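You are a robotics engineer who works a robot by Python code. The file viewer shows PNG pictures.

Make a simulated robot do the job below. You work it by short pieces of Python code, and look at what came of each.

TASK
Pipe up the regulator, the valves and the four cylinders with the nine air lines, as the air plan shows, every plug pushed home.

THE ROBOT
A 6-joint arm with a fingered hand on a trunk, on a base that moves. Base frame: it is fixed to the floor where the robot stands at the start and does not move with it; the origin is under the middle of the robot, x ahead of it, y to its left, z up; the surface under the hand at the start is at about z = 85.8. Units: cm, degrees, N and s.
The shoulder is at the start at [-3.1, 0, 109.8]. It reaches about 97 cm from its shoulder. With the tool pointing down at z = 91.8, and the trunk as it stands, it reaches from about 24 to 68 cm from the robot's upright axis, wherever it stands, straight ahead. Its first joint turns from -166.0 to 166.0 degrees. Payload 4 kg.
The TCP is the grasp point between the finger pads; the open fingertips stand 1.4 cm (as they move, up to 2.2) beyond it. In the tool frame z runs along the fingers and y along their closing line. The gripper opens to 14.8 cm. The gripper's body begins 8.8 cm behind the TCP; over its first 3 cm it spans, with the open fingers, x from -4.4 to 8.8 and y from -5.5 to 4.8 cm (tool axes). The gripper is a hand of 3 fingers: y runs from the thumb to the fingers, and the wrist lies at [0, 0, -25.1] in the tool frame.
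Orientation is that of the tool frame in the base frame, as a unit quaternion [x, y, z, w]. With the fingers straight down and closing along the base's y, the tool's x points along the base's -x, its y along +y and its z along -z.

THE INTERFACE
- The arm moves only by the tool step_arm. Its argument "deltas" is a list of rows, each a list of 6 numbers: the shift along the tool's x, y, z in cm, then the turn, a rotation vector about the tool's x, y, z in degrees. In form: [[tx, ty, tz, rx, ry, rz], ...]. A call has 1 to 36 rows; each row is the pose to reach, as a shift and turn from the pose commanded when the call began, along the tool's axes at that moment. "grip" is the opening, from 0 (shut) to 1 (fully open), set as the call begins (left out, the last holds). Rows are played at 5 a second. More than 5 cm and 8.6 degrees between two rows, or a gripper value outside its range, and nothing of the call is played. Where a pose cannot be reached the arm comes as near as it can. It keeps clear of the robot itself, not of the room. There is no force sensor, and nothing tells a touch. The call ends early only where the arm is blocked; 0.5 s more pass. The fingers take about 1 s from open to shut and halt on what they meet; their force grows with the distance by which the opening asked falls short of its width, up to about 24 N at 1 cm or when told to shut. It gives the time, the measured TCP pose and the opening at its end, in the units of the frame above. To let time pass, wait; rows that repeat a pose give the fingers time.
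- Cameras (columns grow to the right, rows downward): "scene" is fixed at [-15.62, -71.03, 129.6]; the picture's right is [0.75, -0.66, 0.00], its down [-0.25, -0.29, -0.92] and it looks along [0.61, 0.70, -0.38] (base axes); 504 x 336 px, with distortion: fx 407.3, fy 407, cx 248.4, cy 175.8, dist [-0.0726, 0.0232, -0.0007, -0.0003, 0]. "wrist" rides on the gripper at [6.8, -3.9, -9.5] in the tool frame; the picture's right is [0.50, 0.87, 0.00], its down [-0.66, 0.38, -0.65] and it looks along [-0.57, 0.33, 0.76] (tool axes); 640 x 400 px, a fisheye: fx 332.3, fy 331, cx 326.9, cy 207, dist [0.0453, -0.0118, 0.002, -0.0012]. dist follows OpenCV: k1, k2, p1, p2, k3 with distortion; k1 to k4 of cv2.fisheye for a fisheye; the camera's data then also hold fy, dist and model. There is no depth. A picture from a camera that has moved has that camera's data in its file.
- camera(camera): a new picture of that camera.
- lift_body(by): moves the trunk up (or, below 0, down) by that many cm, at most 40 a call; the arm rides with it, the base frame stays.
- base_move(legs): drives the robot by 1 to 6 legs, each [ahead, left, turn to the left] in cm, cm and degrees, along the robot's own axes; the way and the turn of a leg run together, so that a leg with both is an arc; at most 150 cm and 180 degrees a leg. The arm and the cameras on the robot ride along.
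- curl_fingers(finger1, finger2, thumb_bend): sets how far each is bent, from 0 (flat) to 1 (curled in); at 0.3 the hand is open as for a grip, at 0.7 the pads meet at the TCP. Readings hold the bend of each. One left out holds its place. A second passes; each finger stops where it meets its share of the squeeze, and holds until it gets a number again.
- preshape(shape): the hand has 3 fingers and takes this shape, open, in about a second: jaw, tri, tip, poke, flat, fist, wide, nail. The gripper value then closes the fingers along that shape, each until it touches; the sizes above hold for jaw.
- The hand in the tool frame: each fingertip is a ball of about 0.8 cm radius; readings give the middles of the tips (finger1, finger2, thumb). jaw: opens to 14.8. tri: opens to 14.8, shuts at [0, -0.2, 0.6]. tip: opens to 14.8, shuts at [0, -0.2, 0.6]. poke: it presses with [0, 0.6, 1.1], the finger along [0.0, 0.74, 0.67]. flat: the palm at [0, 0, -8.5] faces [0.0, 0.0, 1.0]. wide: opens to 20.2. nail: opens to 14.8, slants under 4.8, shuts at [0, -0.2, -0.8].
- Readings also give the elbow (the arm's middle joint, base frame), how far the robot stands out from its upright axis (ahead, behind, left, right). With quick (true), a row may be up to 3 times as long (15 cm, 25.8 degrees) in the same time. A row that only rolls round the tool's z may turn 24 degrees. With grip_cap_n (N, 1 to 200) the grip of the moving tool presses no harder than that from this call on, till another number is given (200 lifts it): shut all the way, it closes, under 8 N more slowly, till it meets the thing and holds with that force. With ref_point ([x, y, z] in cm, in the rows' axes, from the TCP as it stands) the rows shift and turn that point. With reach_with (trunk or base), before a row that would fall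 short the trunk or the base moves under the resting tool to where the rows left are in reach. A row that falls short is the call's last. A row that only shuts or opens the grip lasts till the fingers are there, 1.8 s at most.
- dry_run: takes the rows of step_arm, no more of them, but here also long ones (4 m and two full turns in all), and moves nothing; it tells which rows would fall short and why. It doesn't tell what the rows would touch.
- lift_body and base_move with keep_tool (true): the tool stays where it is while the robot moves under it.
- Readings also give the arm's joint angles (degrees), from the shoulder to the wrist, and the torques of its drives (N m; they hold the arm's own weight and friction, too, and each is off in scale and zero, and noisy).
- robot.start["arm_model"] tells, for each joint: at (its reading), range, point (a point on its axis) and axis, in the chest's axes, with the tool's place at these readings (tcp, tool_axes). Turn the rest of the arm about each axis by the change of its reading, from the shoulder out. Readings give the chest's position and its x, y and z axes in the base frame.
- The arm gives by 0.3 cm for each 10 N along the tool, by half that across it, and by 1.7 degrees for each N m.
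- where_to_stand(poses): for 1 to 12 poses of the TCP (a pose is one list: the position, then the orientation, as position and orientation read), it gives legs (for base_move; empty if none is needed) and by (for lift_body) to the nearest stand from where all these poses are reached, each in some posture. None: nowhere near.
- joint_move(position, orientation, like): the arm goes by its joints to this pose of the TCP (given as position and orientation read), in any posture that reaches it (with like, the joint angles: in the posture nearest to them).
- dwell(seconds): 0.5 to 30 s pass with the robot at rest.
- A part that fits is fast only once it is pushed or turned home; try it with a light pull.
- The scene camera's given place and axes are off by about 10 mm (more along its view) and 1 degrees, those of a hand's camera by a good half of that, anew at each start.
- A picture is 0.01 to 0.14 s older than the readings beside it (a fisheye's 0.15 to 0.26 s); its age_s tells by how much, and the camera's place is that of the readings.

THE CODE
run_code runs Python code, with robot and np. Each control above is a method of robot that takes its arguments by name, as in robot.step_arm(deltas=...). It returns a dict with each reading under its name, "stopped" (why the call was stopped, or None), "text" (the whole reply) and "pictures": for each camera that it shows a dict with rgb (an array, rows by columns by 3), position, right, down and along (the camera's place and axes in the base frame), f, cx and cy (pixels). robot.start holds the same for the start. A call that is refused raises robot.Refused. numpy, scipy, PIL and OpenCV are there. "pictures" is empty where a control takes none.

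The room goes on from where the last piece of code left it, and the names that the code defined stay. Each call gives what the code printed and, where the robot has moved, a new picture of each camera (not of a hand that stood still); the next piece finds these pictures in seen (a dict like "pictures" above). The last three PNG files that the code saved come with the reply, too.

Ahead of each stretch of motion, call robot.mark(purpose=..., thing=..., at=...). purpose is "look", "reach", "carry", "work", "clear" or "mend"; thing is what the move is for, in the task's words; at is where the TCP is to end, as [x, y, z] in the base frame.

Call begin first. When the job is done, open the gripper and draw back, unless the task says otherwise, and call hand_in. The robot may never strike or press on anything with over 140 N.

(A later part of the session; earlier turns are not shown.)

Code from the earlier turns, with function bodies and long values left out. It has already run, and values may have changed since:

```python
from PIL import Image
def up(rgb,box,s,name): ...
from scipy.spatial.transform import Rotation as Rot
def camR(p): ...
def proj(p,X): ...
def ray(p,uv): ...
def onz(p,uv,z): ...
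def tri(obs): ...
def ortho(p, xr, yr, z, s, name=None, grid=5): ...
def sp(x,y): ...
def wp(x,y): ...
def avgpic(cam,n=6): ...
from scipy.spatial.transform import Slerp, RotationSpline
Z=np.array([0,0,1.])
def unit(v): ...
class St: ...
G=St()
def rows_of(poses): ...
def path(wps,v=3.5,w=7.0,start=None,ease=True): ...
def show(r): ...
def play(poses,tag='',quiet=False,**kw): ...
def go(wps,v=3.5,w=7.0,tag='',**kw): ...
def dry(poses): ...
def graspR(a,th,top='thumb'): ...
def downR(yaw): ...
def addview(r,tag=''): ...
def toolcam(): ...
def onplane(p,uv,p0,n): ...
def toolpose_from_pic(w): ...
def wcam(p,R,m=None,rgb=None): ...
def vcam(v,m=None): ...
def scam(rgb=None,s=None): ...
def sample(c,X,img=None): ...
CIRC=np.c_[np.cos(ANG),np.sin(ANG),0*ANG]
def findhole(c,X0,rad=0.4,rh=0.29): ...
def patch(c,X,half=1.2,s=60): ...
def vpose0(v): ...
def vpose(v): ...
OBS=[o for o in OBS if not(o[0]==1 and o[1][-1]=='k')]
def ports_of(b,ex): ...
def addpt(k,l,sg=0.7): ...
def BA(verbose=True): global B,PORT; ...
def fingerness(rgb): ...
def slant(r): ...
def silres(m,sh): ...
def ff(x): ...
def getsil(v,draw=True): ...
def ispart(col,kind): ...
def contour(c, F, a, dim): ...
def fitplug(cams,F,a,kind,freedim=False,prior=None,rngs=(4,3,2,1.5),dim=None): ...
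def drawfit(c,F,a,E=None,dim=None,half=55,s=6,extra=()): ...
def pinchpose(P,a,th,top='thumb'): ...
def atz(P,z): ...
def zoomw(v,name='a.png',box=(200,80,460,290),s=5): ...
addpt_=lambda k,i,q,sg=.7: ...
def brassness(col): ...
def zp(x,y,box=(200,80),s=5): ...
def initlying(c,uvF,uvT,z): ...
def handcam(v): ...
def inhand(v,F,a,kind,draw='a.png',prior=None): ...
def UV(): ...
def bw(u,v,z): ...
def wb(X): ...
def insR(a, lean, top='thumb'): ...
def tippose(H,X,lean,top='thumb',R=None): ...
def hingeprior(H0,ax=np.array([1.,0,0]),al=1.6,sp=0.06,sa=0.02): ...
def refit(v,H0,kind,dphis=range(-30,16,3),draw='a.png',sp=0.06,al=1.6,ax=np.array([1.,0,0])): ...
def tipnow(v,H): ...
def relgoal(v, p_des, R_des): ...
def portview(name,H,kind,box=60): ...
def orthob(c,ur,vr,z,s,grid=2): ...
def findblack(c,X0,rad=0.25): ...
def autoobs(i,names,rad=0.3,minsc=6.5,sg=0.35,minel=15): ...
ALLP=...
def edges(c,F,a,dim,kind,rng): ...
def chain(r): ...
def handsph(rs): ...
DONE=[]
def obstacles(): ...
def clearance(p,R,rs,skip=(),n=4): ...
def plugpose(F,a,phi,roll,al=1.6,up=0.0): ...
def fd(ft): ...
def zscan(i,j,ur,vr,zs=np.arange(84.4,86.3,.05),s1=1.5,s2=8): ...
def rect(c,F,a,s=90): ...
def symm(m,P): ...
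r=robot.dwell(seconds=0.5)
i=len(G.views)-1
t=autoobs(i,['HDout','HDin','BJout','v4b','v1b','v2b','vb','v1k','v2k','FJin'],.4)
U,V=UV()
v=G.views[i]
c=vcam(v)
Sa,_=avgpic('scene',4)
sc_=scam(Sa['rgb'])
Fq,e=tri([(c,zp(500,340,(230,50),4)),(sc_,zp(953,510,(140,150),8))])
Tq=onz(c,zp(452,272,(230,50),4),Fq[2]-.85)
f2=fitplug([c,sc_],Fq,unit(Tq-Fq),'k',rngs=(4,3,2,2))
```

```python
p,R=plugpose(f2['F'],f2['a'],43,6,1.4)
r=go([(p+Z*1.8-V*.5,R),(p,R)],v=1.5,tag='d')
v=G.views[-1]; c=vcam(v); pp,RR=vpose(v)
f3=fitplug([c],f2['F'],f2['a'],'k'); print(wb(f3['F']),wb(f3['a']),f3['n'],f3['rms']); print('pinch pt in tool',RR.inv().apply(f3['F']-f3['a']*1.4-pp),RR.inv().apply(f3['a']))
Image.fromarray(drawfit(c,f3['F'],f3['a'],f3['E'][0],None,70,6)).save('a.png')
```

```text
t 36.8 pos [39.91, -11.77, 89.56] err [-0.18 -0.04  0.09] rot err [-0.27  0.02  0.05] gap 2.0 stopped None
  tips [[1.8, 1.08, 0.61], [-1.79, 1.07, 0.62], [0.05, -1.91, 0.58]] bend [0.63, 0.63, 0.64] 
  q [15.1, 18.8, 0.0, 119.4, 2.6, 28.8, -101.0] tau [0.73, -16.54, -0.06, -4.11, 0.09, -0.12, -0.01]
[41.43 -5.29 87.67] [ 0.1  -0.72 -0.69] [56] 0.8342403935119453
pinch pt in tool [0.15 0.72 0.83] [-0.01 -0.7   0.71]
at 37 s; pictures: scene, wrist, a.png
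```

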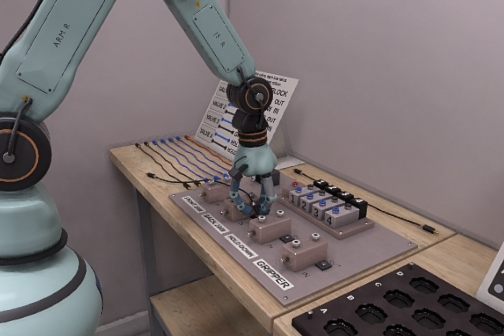

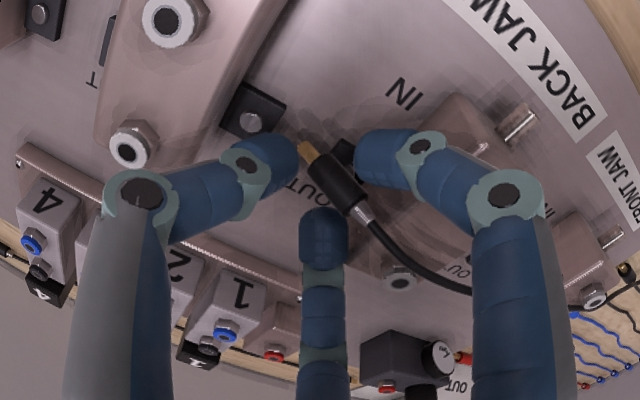

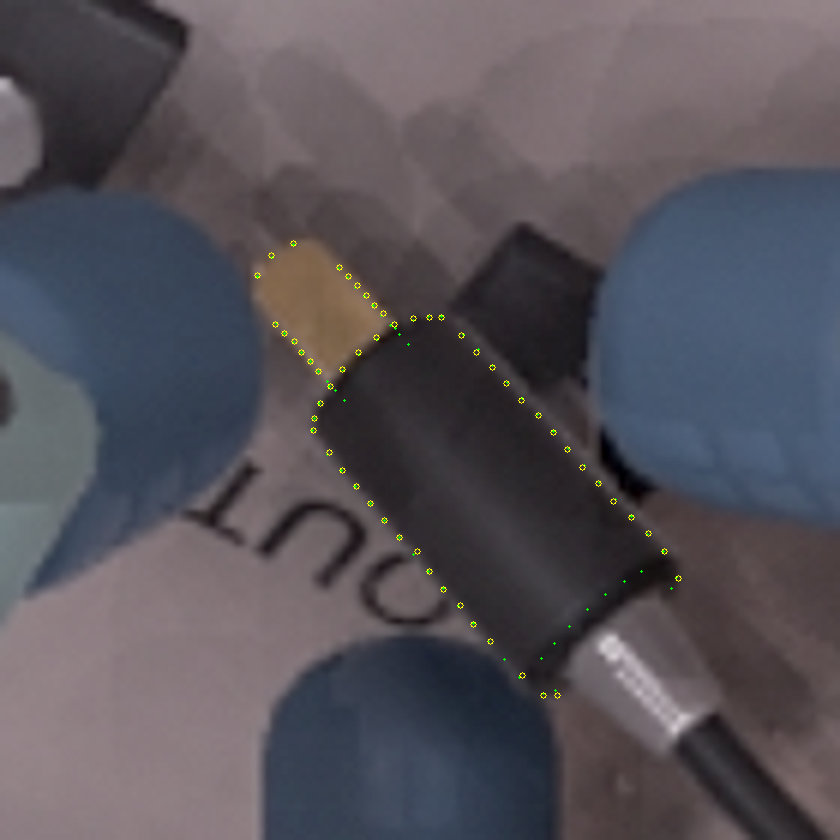

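```python
r=go([(G.p+G.R.apply([-.05,.2,.2]),G.R)],v=.5,tag='d')
v=G.views[-1]; h0=inhand(v,RR.inv().apply(f3['F']-pp)-[-.05,.2,.2],RR.inv().apply(f3['a']),'k',None)
r=robot.curl_fingers(finger1=0.70,finger2=0.70); show(r); v=addview(r,'pinch')
H=inhand(v,h0['F'],h0['a'],'k')
```

```text
t 37.5 pos [40.01, -11.74, 89.42] err [-0.17 -0.19  0.15] rot err [-0.17 -0.1   0.06] gap 1.82 stopped None
  tips [[1.79, 0.93, 0.61], [-1.73, 0.96, 0.56], [0.05, -1.91, 0.58]] bend [0.64, 0.64, 0.64] 
  q [15.0, 19.0, 0.0, 119.3, 2.8, 28.7, -101.0] tau [-0.66, -15.23, -0.34, -4.52, 0.45, -0.16, -0.03]
in hand F [ 0.18 -0.38  1.7 ] a [-0.01 -0.7   0.71] phi 44.4 sd [0.03 0.01 0.04 0.02 0.01] [56] rms 0.93 | pinch along -1.72 up -0.17 dist [1.61, 1.93, 1.88]
t 38.4 pos [40.11, -11.66, 89.4] err [-0.07 -0.11  0.13] rot err [ 0.31  0.1  -0.16] gap 1.45 stopped None
  tips [[1.16, 0.79, 0.74], [-1.42, 0.7, 0.76], [0.05, -1.91, 0.58]] bend [0.66, 0.66, 0.64] 
  q [15.1, 19.1, 0.0, 119.1, 3.5, 28.9, -101.6] tau [-0.5, -15.39, -0.42, -3.82, 0.14, 0.17, -0.03]
in hand F [ 0.12 -0.45  1.8 ] a [-0.06 -0.66  0.75] phi 41.3 sd [0.04 0.02 0.07 0.02 0.02] [39] rms 1.04 | pinch along -1.56 up -0.21 dist [0.97, 1.64, 1.9]
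at 39 s; pictures: scene, wrist, a.png
```

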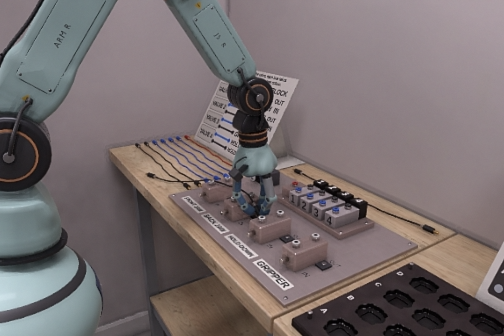

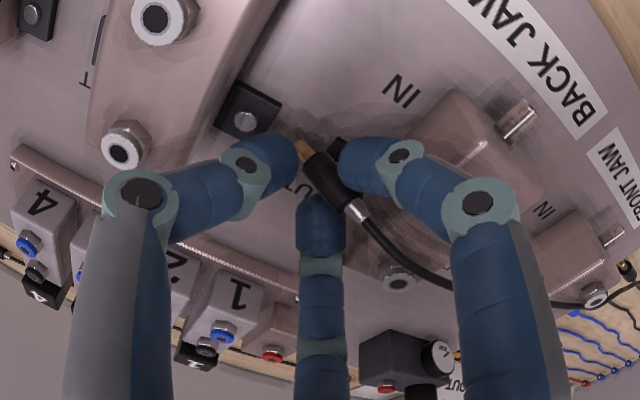

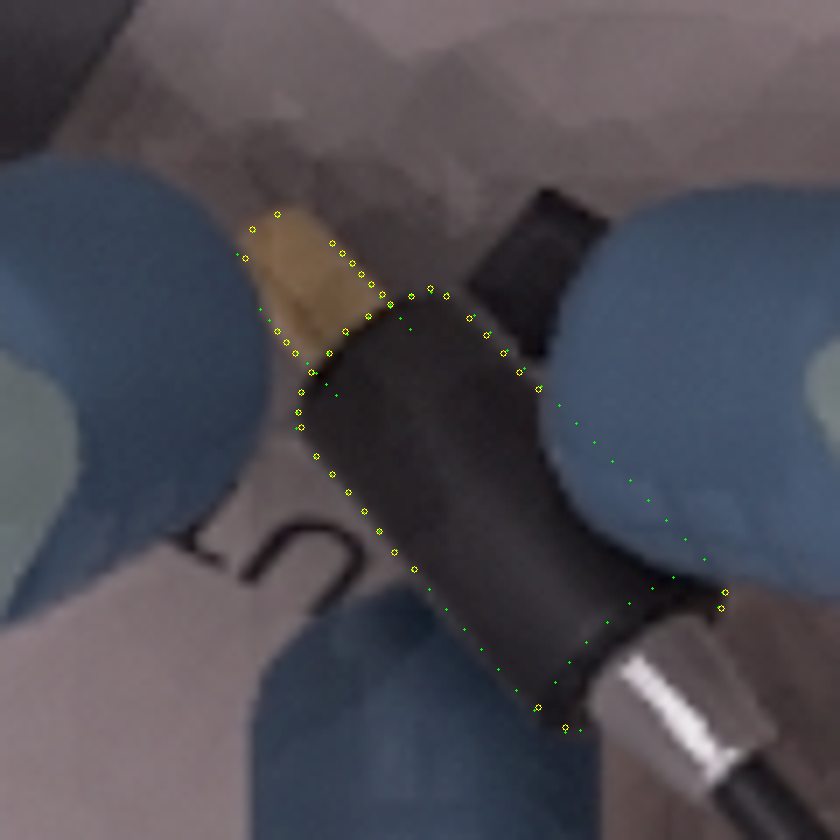

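```python
robot.mark(purpose='carry',thing='black air line, first plug, to BACK JAW IN',at=list(map(float,np.round(PORT['BJin']+Z*2,1))))
H['a']=unit([0,H['a'][1],H['a'][2]])
tp=tippose(H,PORT['BJin']+Z*1.5,-V)
mid=Slerp([0,1],Rot.concatenate([G.R,tp[1]]))(.35)
r=go([(G.p+Z*1.5-V*.4,G.R),(G.p+Z*5.5-V*.2-U*1,mid),(tp[0]+Z*.8,tp[1]),tp],v=2,tag='preins')
v=G.views[-1]; i=len(G.views)-1
t=autoobs(i,['BJin','FJin','vb','v2b','v3b','v4b','v1b','HDin','HDout'],.3); BA(False); Image.fromarray(t).save('c.png')
H=inhand(v,H['F'],H['a'],'k','b.png'); portview('BJin',H,'k')
```

```text
t 40.9 pos [37.23, -7.65, 95.06] err [-0.06 -0.1  -0.  ] rot err [ 0.16  0.06 -0.15] gap 1.52 stopped None
  tips [[1.3, 0.82, 0.66], [-1.22, 0.84, 0.94], [0.05, -1.91, 0.58]] bend [0.65, 0.65, 0.64] 
  q [33.3, 22.7, 0.0, 115.8, 47.6, 64.5, -147.2] tau [1.0, -16.58, -0.28, -5.15, 0.31, 0.48, 0.07]
in hand F [ 0.51 -0.61  1.56] a [ 0.01 -0.75  0.67] phi 48.3 sd [0.03 0.01 0.05 0.01 0.01] [46] rms 0.45 | pinch along -1.58 up -0.39 dist [0.86, 1.78, 1.66]
tip-port (u,v,z) [-0.41 -0.46  1.56] axis [-0.02 -0.12 -0.99] tilt 7.0
at 41 s; pictures: scene, wrist, c.png, b.png, a.png
```

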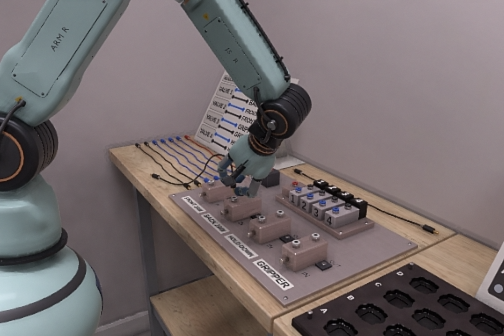

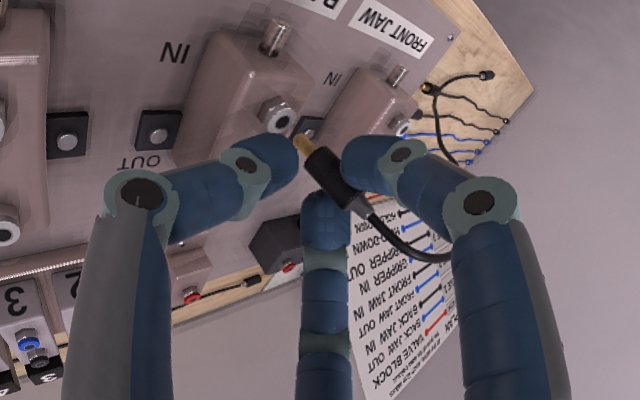

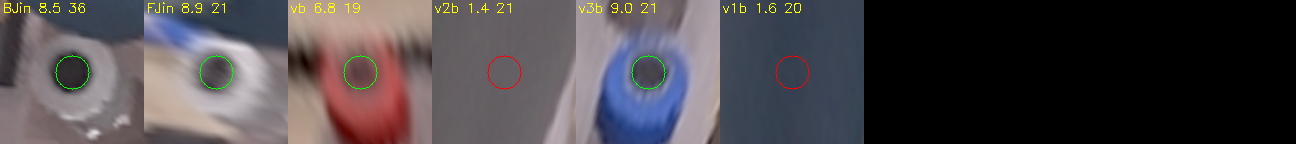

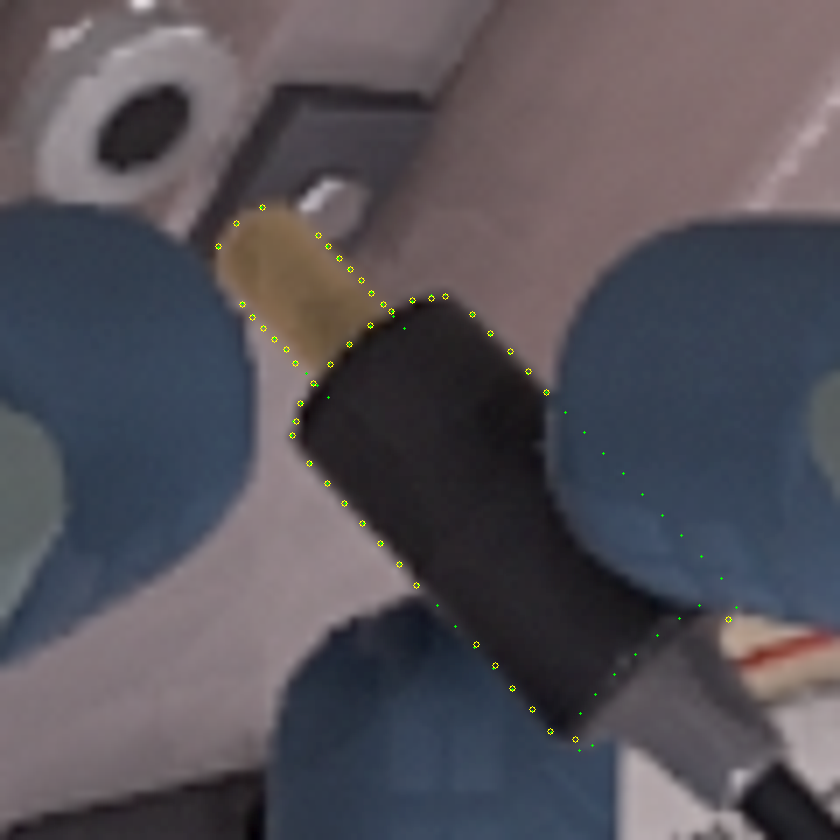

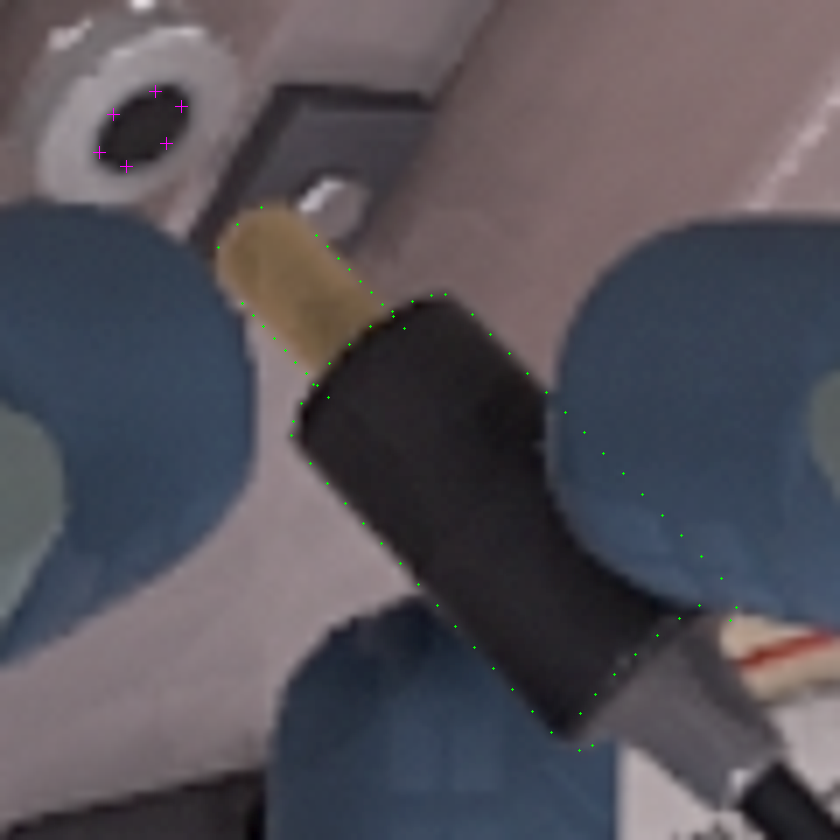

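```python
def servo(name,H,h,lean,top='thumb',off=(0,0,0),v=1.0,w=4,tag='servo',keepR=False,**kw):
    vw=G.views[-1]; p,R=tippose(H,PORT[name]+Z*h+np.array(off),lean,top,vpose(vw)[1] if keepR else None)
    return go([relgoal(vw,p,R)],v=v,w=w,tag=tag,**kw)
def look(name,H,kind,extra=None):
    i=len(G.views)-1; t=autoobs(i,[k for k in ALLP if k not in DONE],.25); BA(False); Image.fromarray(t).save('c.png')
    H=inhand(G.views[i],H['F'],H['a'],kind,'b.png'); portview(name,H,kind); return H
r=servo('BJin',H,0.3,-V)
H=look('BJin',H,'k')
```

```text
t 42.3 pos [37.7, -7.54, 93.77] err [ 0.03 -0.05  0.04] rot err [ 0.06  0.06 -0.24] gap 1.52 stopped None
  tips [[1.3, 0.82, 0.66], [-1.22, 0.84, 0.94], [0.05, -1.91, 0.58]] bend [0.65, 0.65, 0.64] 
  q [35.2, 27.7, 0.0, 114.8, 52.7, 68.3, -153.5] tau [1.64, -17.67, 0.06, -3.91, 0.35, 0.56, 0.05]
in hand F [ 0.52 -0.61  1.54] a [ 0.01 -0.75  0.66] phi 48.4 sd [0.03 0.02 0.05 0.02 0.01] [44] rms 0.54 | pinch along -1.57 up -0.40 dist [0.85, 1.8, 1.65]
tip-port (u,v,z) [0.08 0.07 0.28] axis [ 0. -0. -1.] tilt 0.3
at 42 s; pictures: scene, wrist, c.png, b.png, a.png
```

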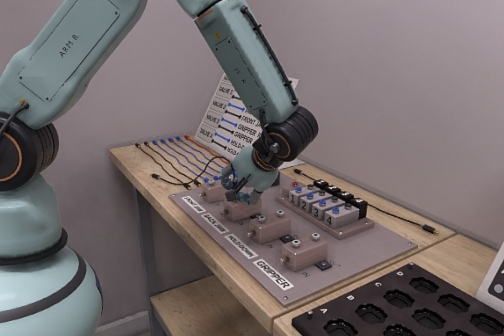

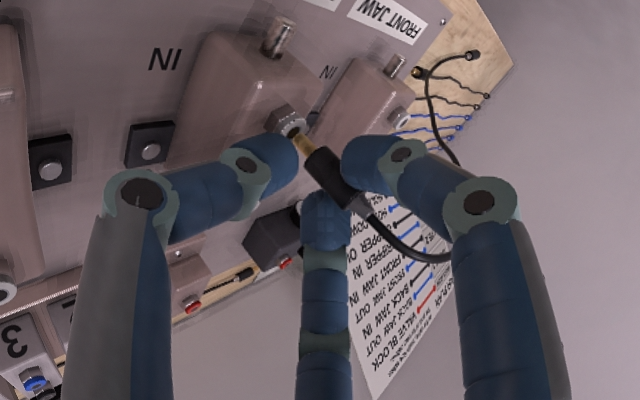

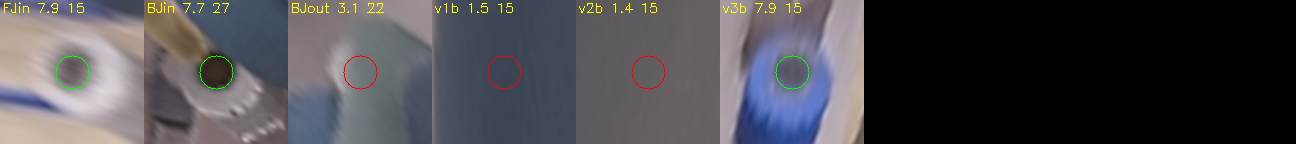

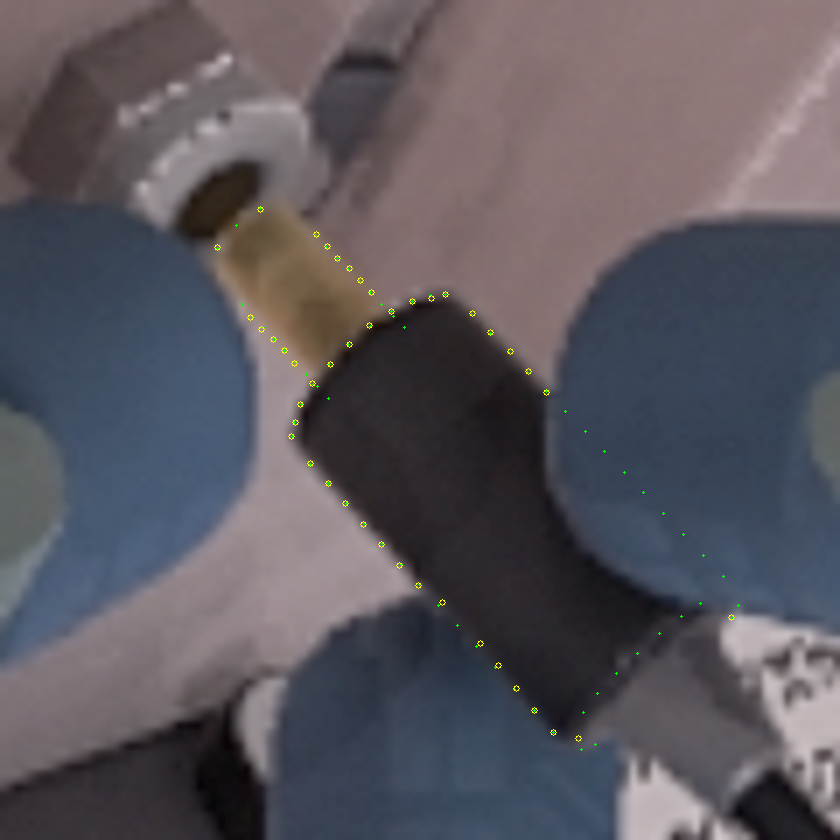

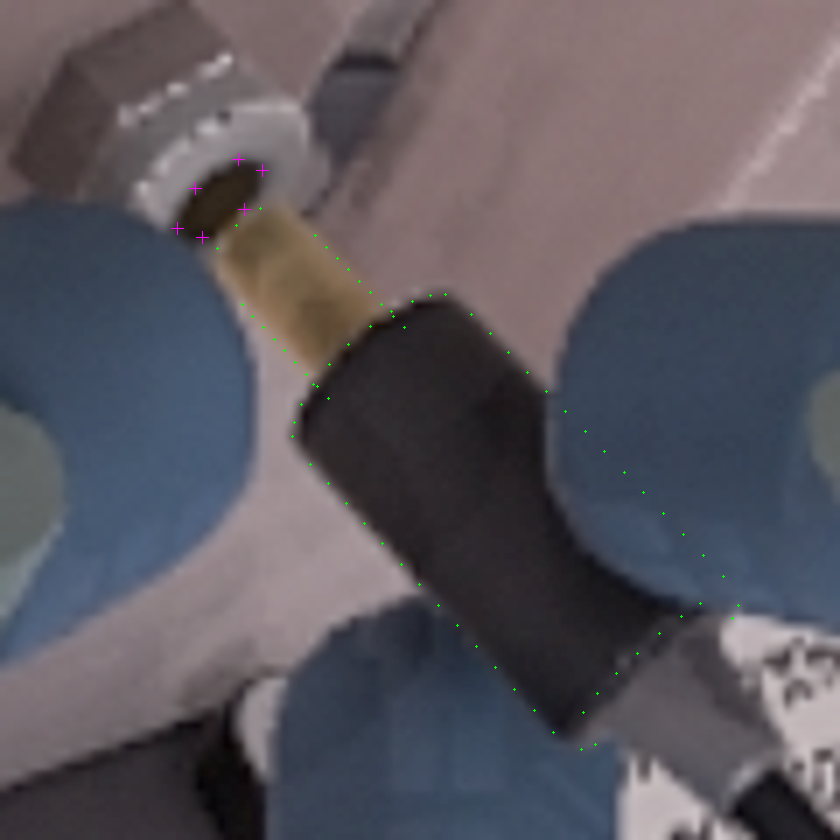

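```python
r=servo('BJin',H,-0.4,-V,v=.3,keepR=True)
H1=look('BJin',H,'k')
```

```text
t 43.2 pos [37.66, -7.61, 93.08] err [ 0.08 -0.07  0.03] rot err [ 0.17  0.09 -0.34] gap 1.64 stopped None
  tips [[1.33, 0.96, 0.73], [-1.1, 0.94, 0.89], [0.05, -1.91, 0.58]] bend [0.65, 0.65, 0.64] 
  q [35.3, 28.4, 0.0, 115.0, 53.0, 67.9, -154.2] tau [1.67, -16.8, -0.15, -3.12, -0.05, 0.09, 0.05]
in hand F [ 0.47 -0.45  1.65] a [ 0.07 -0.83  0.55] phi 56.4 sd [0.09 0.82 0.59 0.15 0.14] [32] rms 0.64 | pinch along -1.65 up -0.08 dist [0.98, 1.46, 1.76]
tip-port (u,v,z) [-0.03  0.02 -0.27] axis [-0.06 -0.14 -0.99] tilt 8.7
at 43 s; pictures: scene, wrist, c.png, b.png, a.png
```

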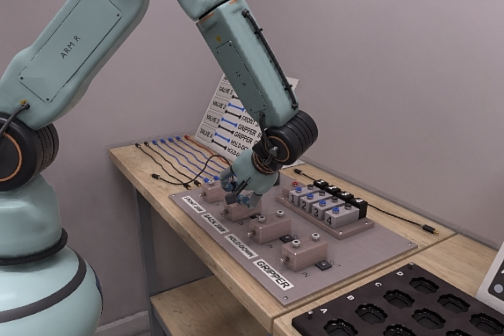

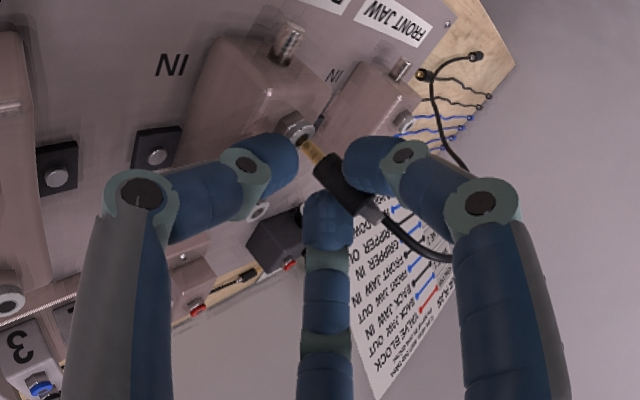

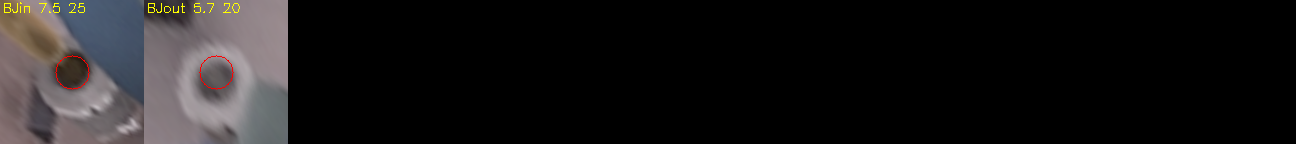

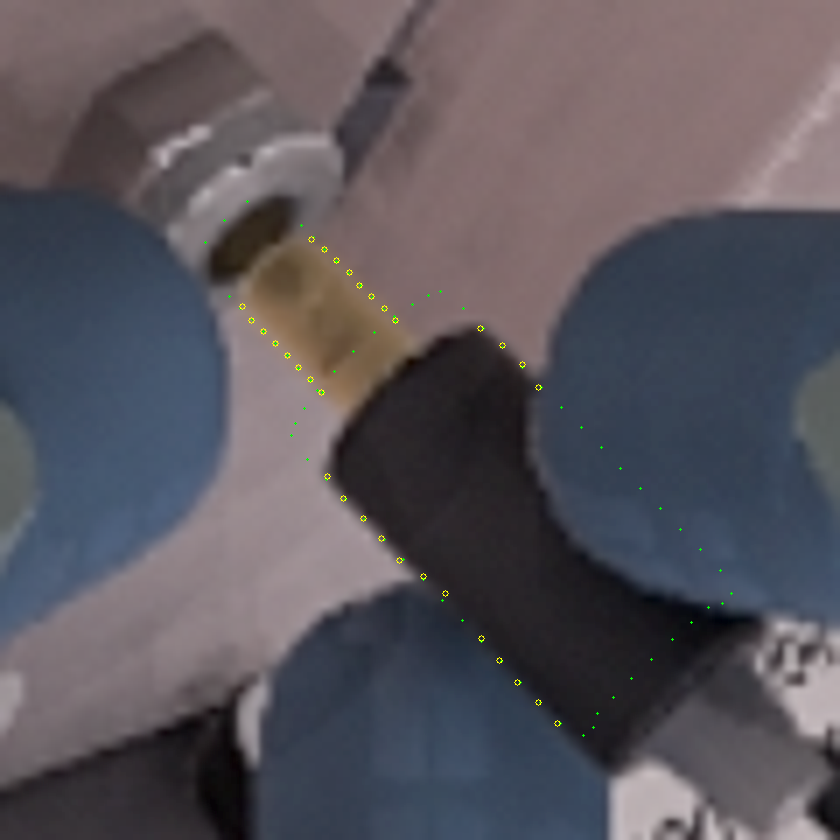

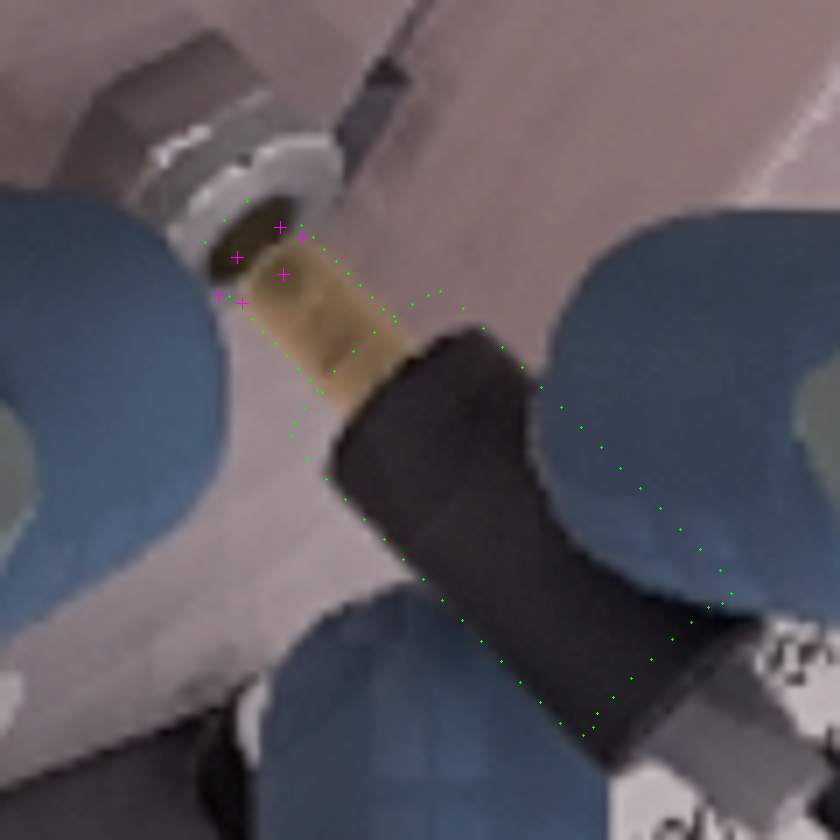

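```python
r=robot.dwell(seconds=0.5); show(r); v=addview(r,'settled')
a=zoomw(G.views[-2],None,(260,95,400,235),5); b=zoomw(v,None,(260,95,400,235),5)
Image.fromarray(np.hstack([a,b])).save('a.png')
for j in range(len(G.views)-4,len(G.views)):
    vv=G.views[j]; d=vv.get('d',np.zeros(6)); vv['d']=np.zeros(6); c=vcam(vv); X,uv,s_=findhole(c,PORT['BJin'],.6); vv['d']=d
    print(j,vv['tag'],vv['w']['age_s'],wb(X-PORT['BJin']),s_,d)
```

```text
t 43.7 pos [37.66, -7.61, 93.08] err [ 0.08 -0.07  0.03] rot err [ 0.17  0.09 -0.34] gap 1.64 stopped None
  tips [[1.33, 0.96, 0.73], [-1.1, 0.94, 0.89], [0.05, -1.91, 0.58]] bend [0.65, 0.65, 0.64] 
  q [35.3, 28.4, 0.0, 115.0, 53.0, 67.9, -154.2] tau [1.37, -16.47, -0.05, -3.43, -0.02, 0.13, 0.06]
28 preins 0.194 [-0.    0.02  0.  ] 8.536229400538952 [-0.01 -0.03  0.01 -0.01 -0.01 -0.02]
29 servo 0.209 [-0.02 -0.02  0.  ] 7.7098325754443255 [0.02 0.   0.   0.09 0.04 0.06]
30 servo 0.195 [-0.26 -0.27  0.  ] 7.48977630593998 [0. 0. 0. 0. 0. 0.]
31 settled 0.206 [-0.03 -0.08  0.  ] 7.573896016975477 [0. 0. 0. 0. 0. 0.]
at 44 s; pictures: scene, wrist, a.png
```

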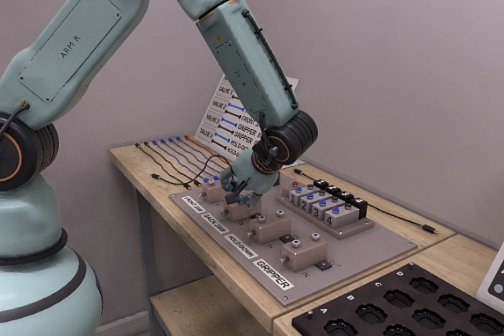

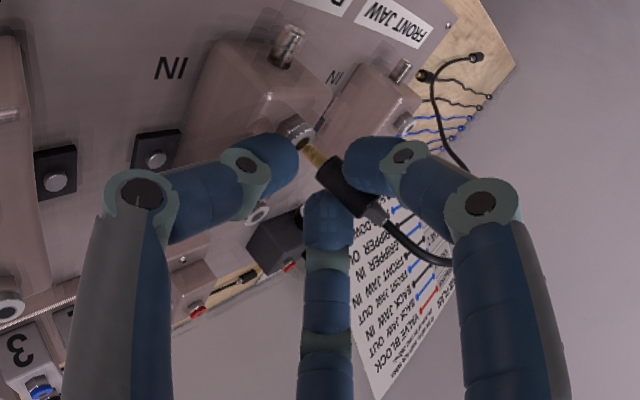

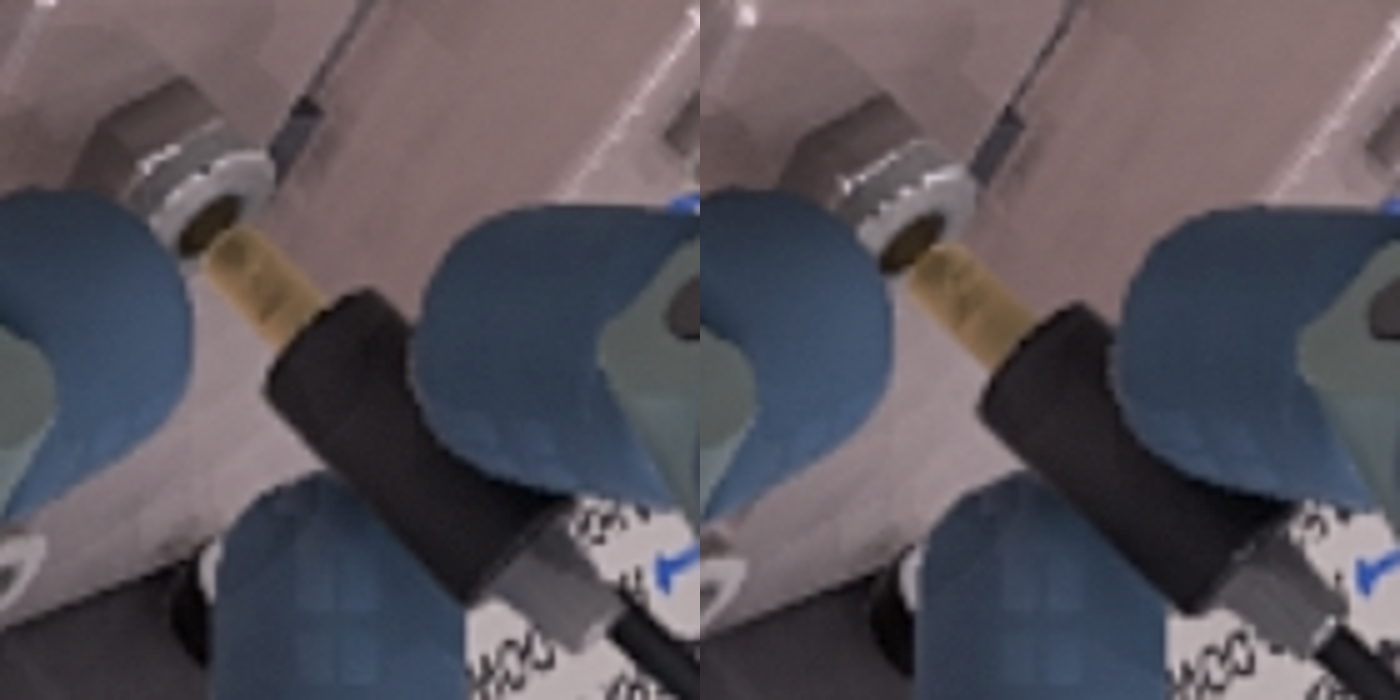

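```python
i=len(G.views)-1; OBS[:]=[o for o in OBS if o[0]!=30]
t=autoobs(i,['BJin','BJout','HDout'],.25,minsc=5.5); BA(False)
v=G.views[i]; c=vcam(v); p,R=vpose(v)
T0=onz(c,zp(935-700,262,(260,95),5),PORT['BJin'][2]); a0=unit([0,-.15,-1])
ft=fitplug([c],T0-a0*1.15,a0,'k',True,prior=lambda F,a:np.repeat(((F+a*1.15)[2]-PORT['BJin'][2]-.02)/.02,8),rngs=(5,4,3,2))
print(fd(ft),ft['sd'],ft['n'],ft['rms'],'tip-port',wb(ft['F']+ft['a']*1.15-PORT['BJin']),wb(ft['a']),'tool',R.inv().apply(ft['F']-p),R.inv().apply(ft['a']))
Image.fromarray(drawfit(c,ft['F'],ft['a'],ft['E'][0],ft['dim'],60,7)).save('a.png')
Sa,_=avgpic('scene',4); up(Sa['rgb'],(205,165,275,225),14,'b.png')
```

```text
{'rb': 0.638, 'Lb': 2.355, 'rt': 0.299, 'Lt': 1.226} [0.04 0.05 0.01 0.03 0.03 0.01 0.01 0.01 0.05] [47] 0.5766680870032698 tip-port [0.43 0.65 0.02] [ 0.06 -0.05 -1.  ] tool [0.11 0.12 1.89] [-0.04 -0.77  0.63]
at 44 s; pictures: a.png, b.png
```

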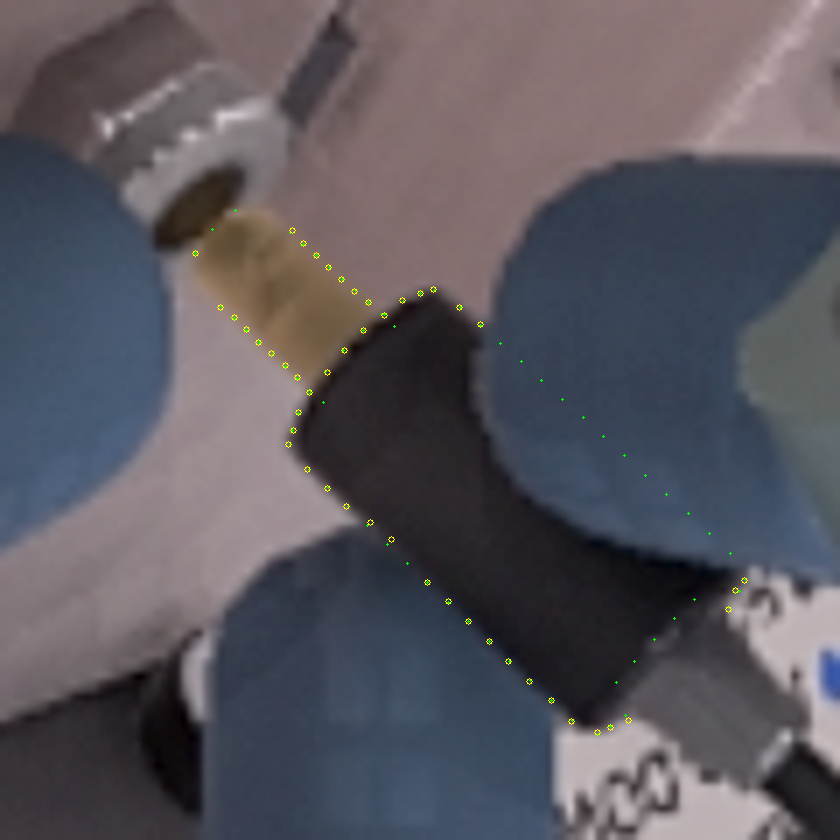

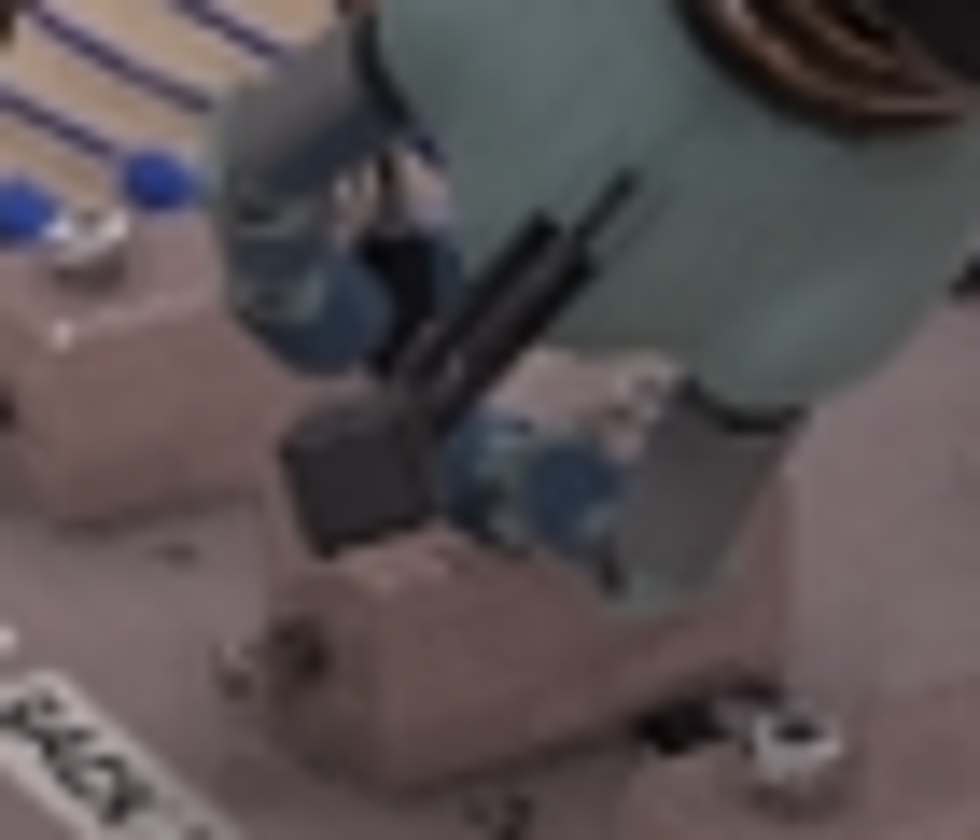

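```python
DIM=dict(rb=0.628,Lb=2.32,rt=0.296,Lt=1.2); ZT=85.05
_play=play
def play(poses,tag='',hold=1,**kw): return _play(poses+[poses[-1]]*hold,tag,**kw)
d=PORT['BJin']-(ft['F']+ft['a']*1.2); d[2]=0; d=unit(d)*0.6
r=go([(G.p+Z*.6,G.R),(G.p+Z*.65+d,G.R)],v=.5,tag='shift')
H=dict(F=R.inv().apply(ft['F']-p)+[0,-.1,.1],a=R.inv().apply(ft['a']))
H=look('BJin',H,'k')
```

```text
t 44.8 pos [37.25, -7.87, 93.7] err [0.08 0.1  0.  ] rot err [ 0.06  0.1  -0.34] gap 1.62 stopped None
  tips [[1.33, 0.96, 0.73], [-1.13, 0.67, 0.9], [0.05, -1.91, 0.58]] bend [0.65, 0.66, 0.64] 
  q [36.0, 27.6, 0.0, 115.1, 52.3, 68.5, -153.9] tau [1.35, -17.35, -0.08, -4.36, 0.29, 0.63, 0.04]
in hand F [ 0.29 -0.1   1.74] a [ 0.04 -0.8   0.6 ] phi 53.3 sd [0.02 0.02 0.04 0.01 0.01] [51] rms 0.43 | pinch along -1.30 up 0.19 dist [1.11, 1.4, 2.03]
tip-port (u,v,z) [-0.07 -0.12  0.47] axis [-0.03 -0.09 -1.  ] tilt 5.3
at 45 s; pictures: scene, wrist, c.png, b.png, a.png
```

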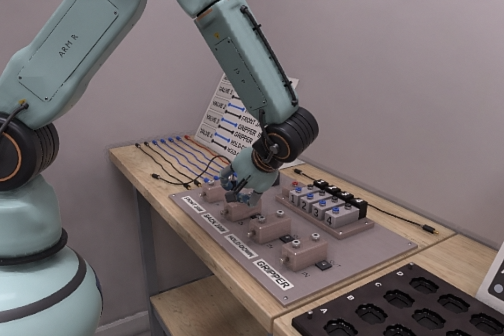

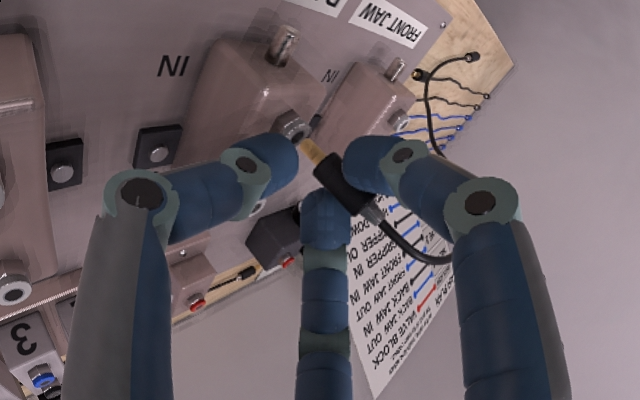

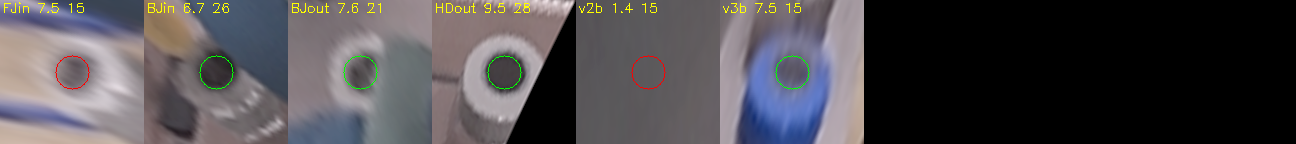

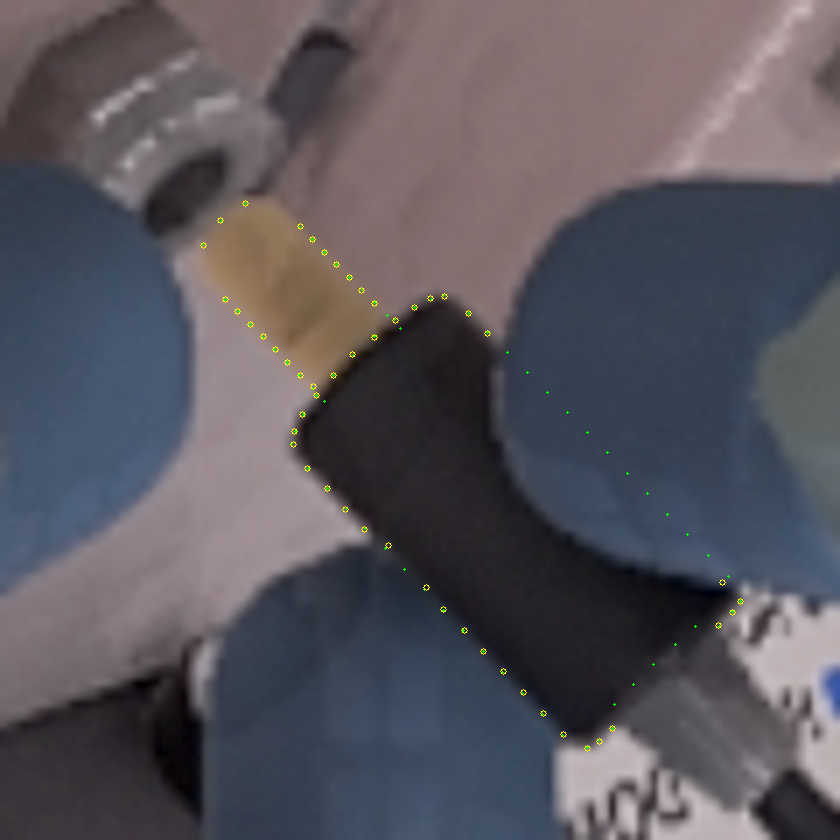

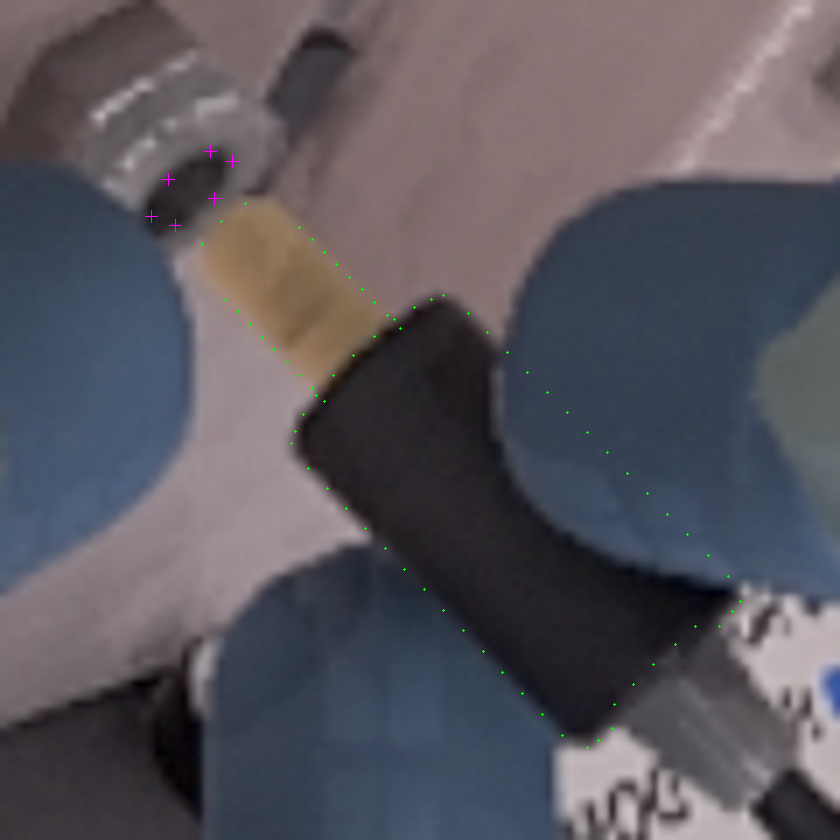

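```python
vw=G.views[-1]; p,R=vpose(vw); T,a=tipnow(vw,H)
r=go([(G.p+wb(np.array([0,0,0.]))-Z*.8+U*.02+V*.06,G.R)],v=.3,tag='in')
v=G.views[-1]; zoomw(v,'a.png',(260,95,400,235),6)
H1=inhand(v,H['F'],H['a'],'k','b.png'); T,a=tipnow(v,H1); print(wb(T-PORT['BJin']),wb(a))
```

```text
t 46.1 pos [37.13, -7.92, 92.94] err [-0.06 -0.    0.04] rot err [ 0.17  0.09 -0.34] gap 1.65 stopped None
  tips [[1.34, 1.03, 0.66], [-1.12, 0.79, 0.9], [0.05, -1.91, 0.58]] bend [0.65, 0.65, 0.64] 
  q [36.0, 28.5, 0.0, 115.2, 52.7, 68.0, -154.8] tau [1.97, -15.64, -0.23, -3.76, -0.1, 0.02, -0.01]
in hand F [0.36 0.06 1.52] a [ 0.2  -0.93  0.32] phi 71.1 sd [0.03 0.02 0.04 0.03 0.03] [49] rms 0.77 | pinch along -1.07 up 0.42 dist [1.29, 1.32, 1.66]
[-0.44 -0.49  0.09] [-0.19 -0.37 -0.91]
at 46 s; pictures: scene, wrist, a.png, b.png
```

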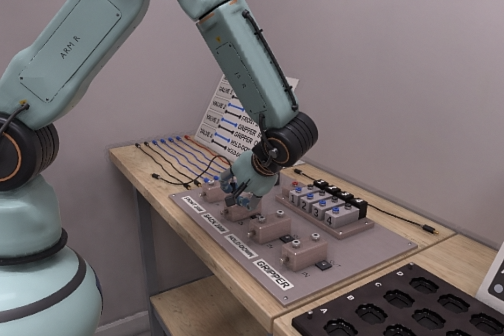

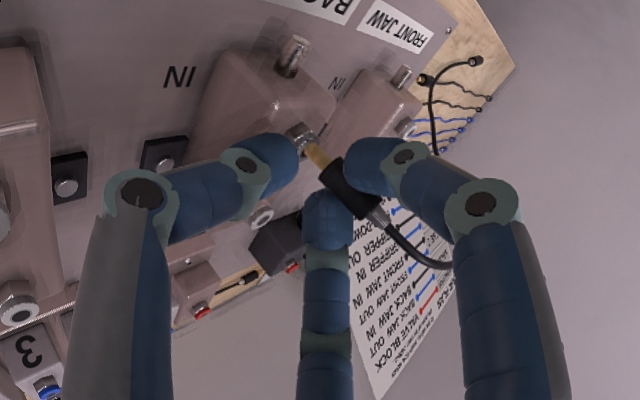

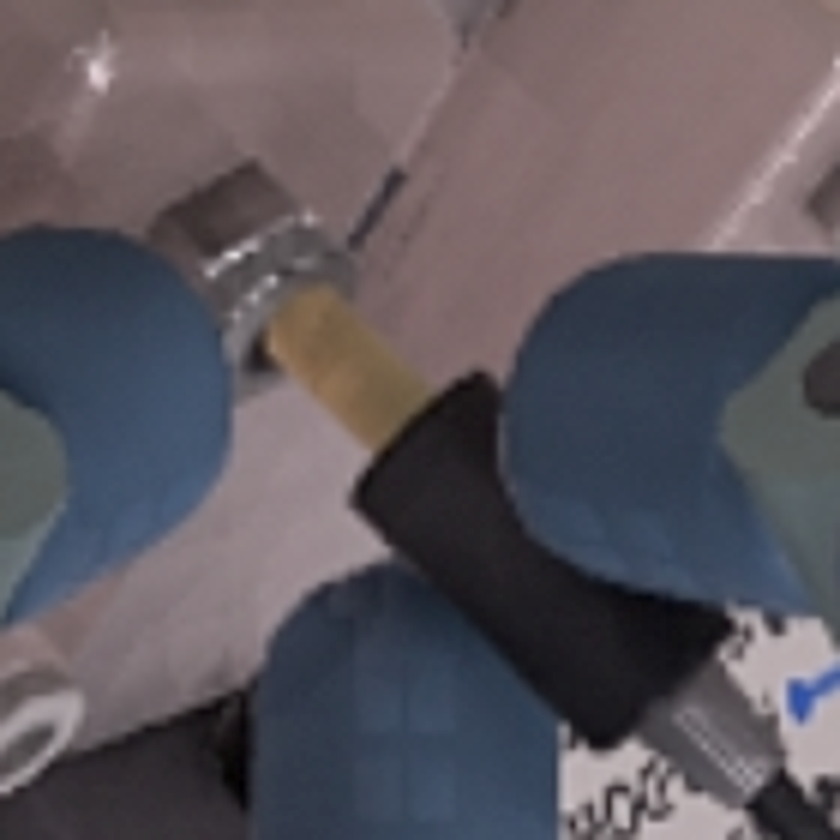

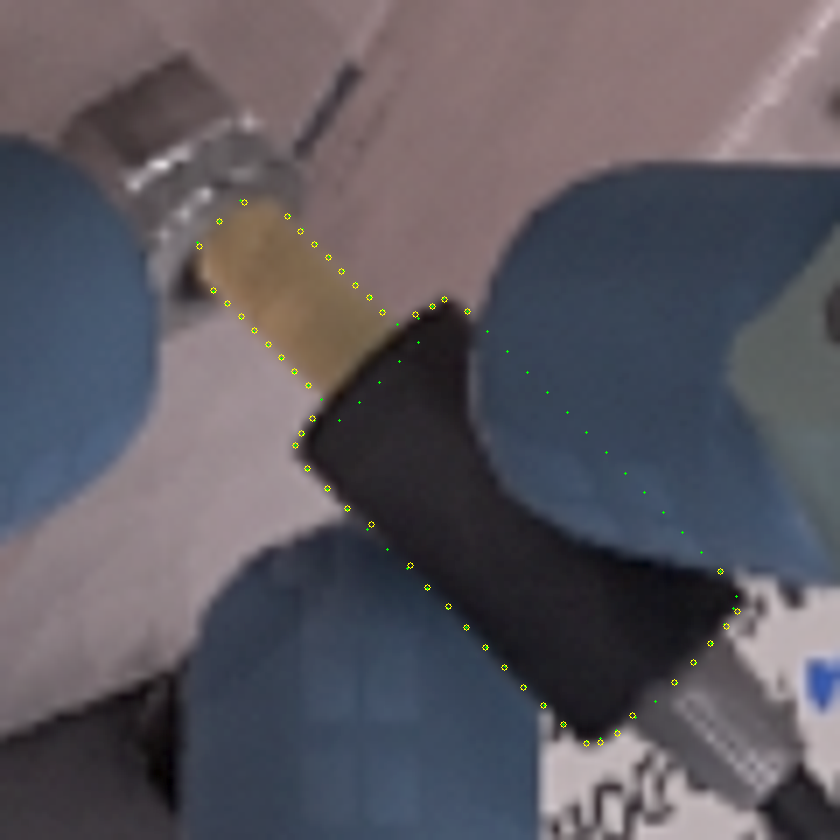

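```python
i=len(G.views)-1; t=autoobs(i,['BJout','HDout','v3b','FJin','vb'],.3,minsc=5.5,minel=9); BA(False); Image.fromarray(t).save('c.png')
v=G.views[i]; c=vcam(v); p,R=vpose(v); print(v['d'])
ims=[]
for ph in (55,62):
    a0=unit([0.03,-np.sin(np.radians(ph)),np.cos(np.radians(ph))])
    ft=fitplug([handcam(v)],[0.2,0.15,1.75],a0,'k',prior=lambda F,a:np.repeat([((F-a*1.1)[0]-.15)/.06,(a[0]-.03)/.04],3))
    T,a=tipnow(v,ft); print(ft['F'],ft['a'],np.degrees(np.arccos(ft['a'][2])),ft['rms'],ft['n'],'tip-port',wb(T-PORT['BJin']),wb(a))
    ims.append(drawfit(c,p+R.apply(ft['F']),a,ft['E'][0],None,45,9,extra=[PORT['BJin']+CIRC[j]*r_ for j in range(0,36,4) for r_ in (.3,.68)]))
Image.fromarray(np.hstack(ims)).save('a.png')
print(clearance(p,R,[1.45,1.45,1.9]))
```

```text
[-0.03  0.02  0.03 -0.01 -0.    0.06]
[0.25 0.17 1.67] [ 0.03 -0.81  0.59] 54.18857590373539 0.6721948499423022 [50] tip-port [-0.16  0.03  0.01] [-0.02 -0.1  -0.99]
[0.25 0.17 1.67] [ 0.03 -0.81  0.59] 54.19210770206134 0.6790856915047648 [50] tip-port [-0.17  0.03  0.01] [-0.02 -0.1  -0.99]
[(0.58, 'th.2', 'BJ'), (0.63, 'th.2', 'c_BJin'), (1.71, 'th.0', 'HD'), (2.13, 'th.0', 'c_HDin')]
at 46 s; pictures: c.png, a.png
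```

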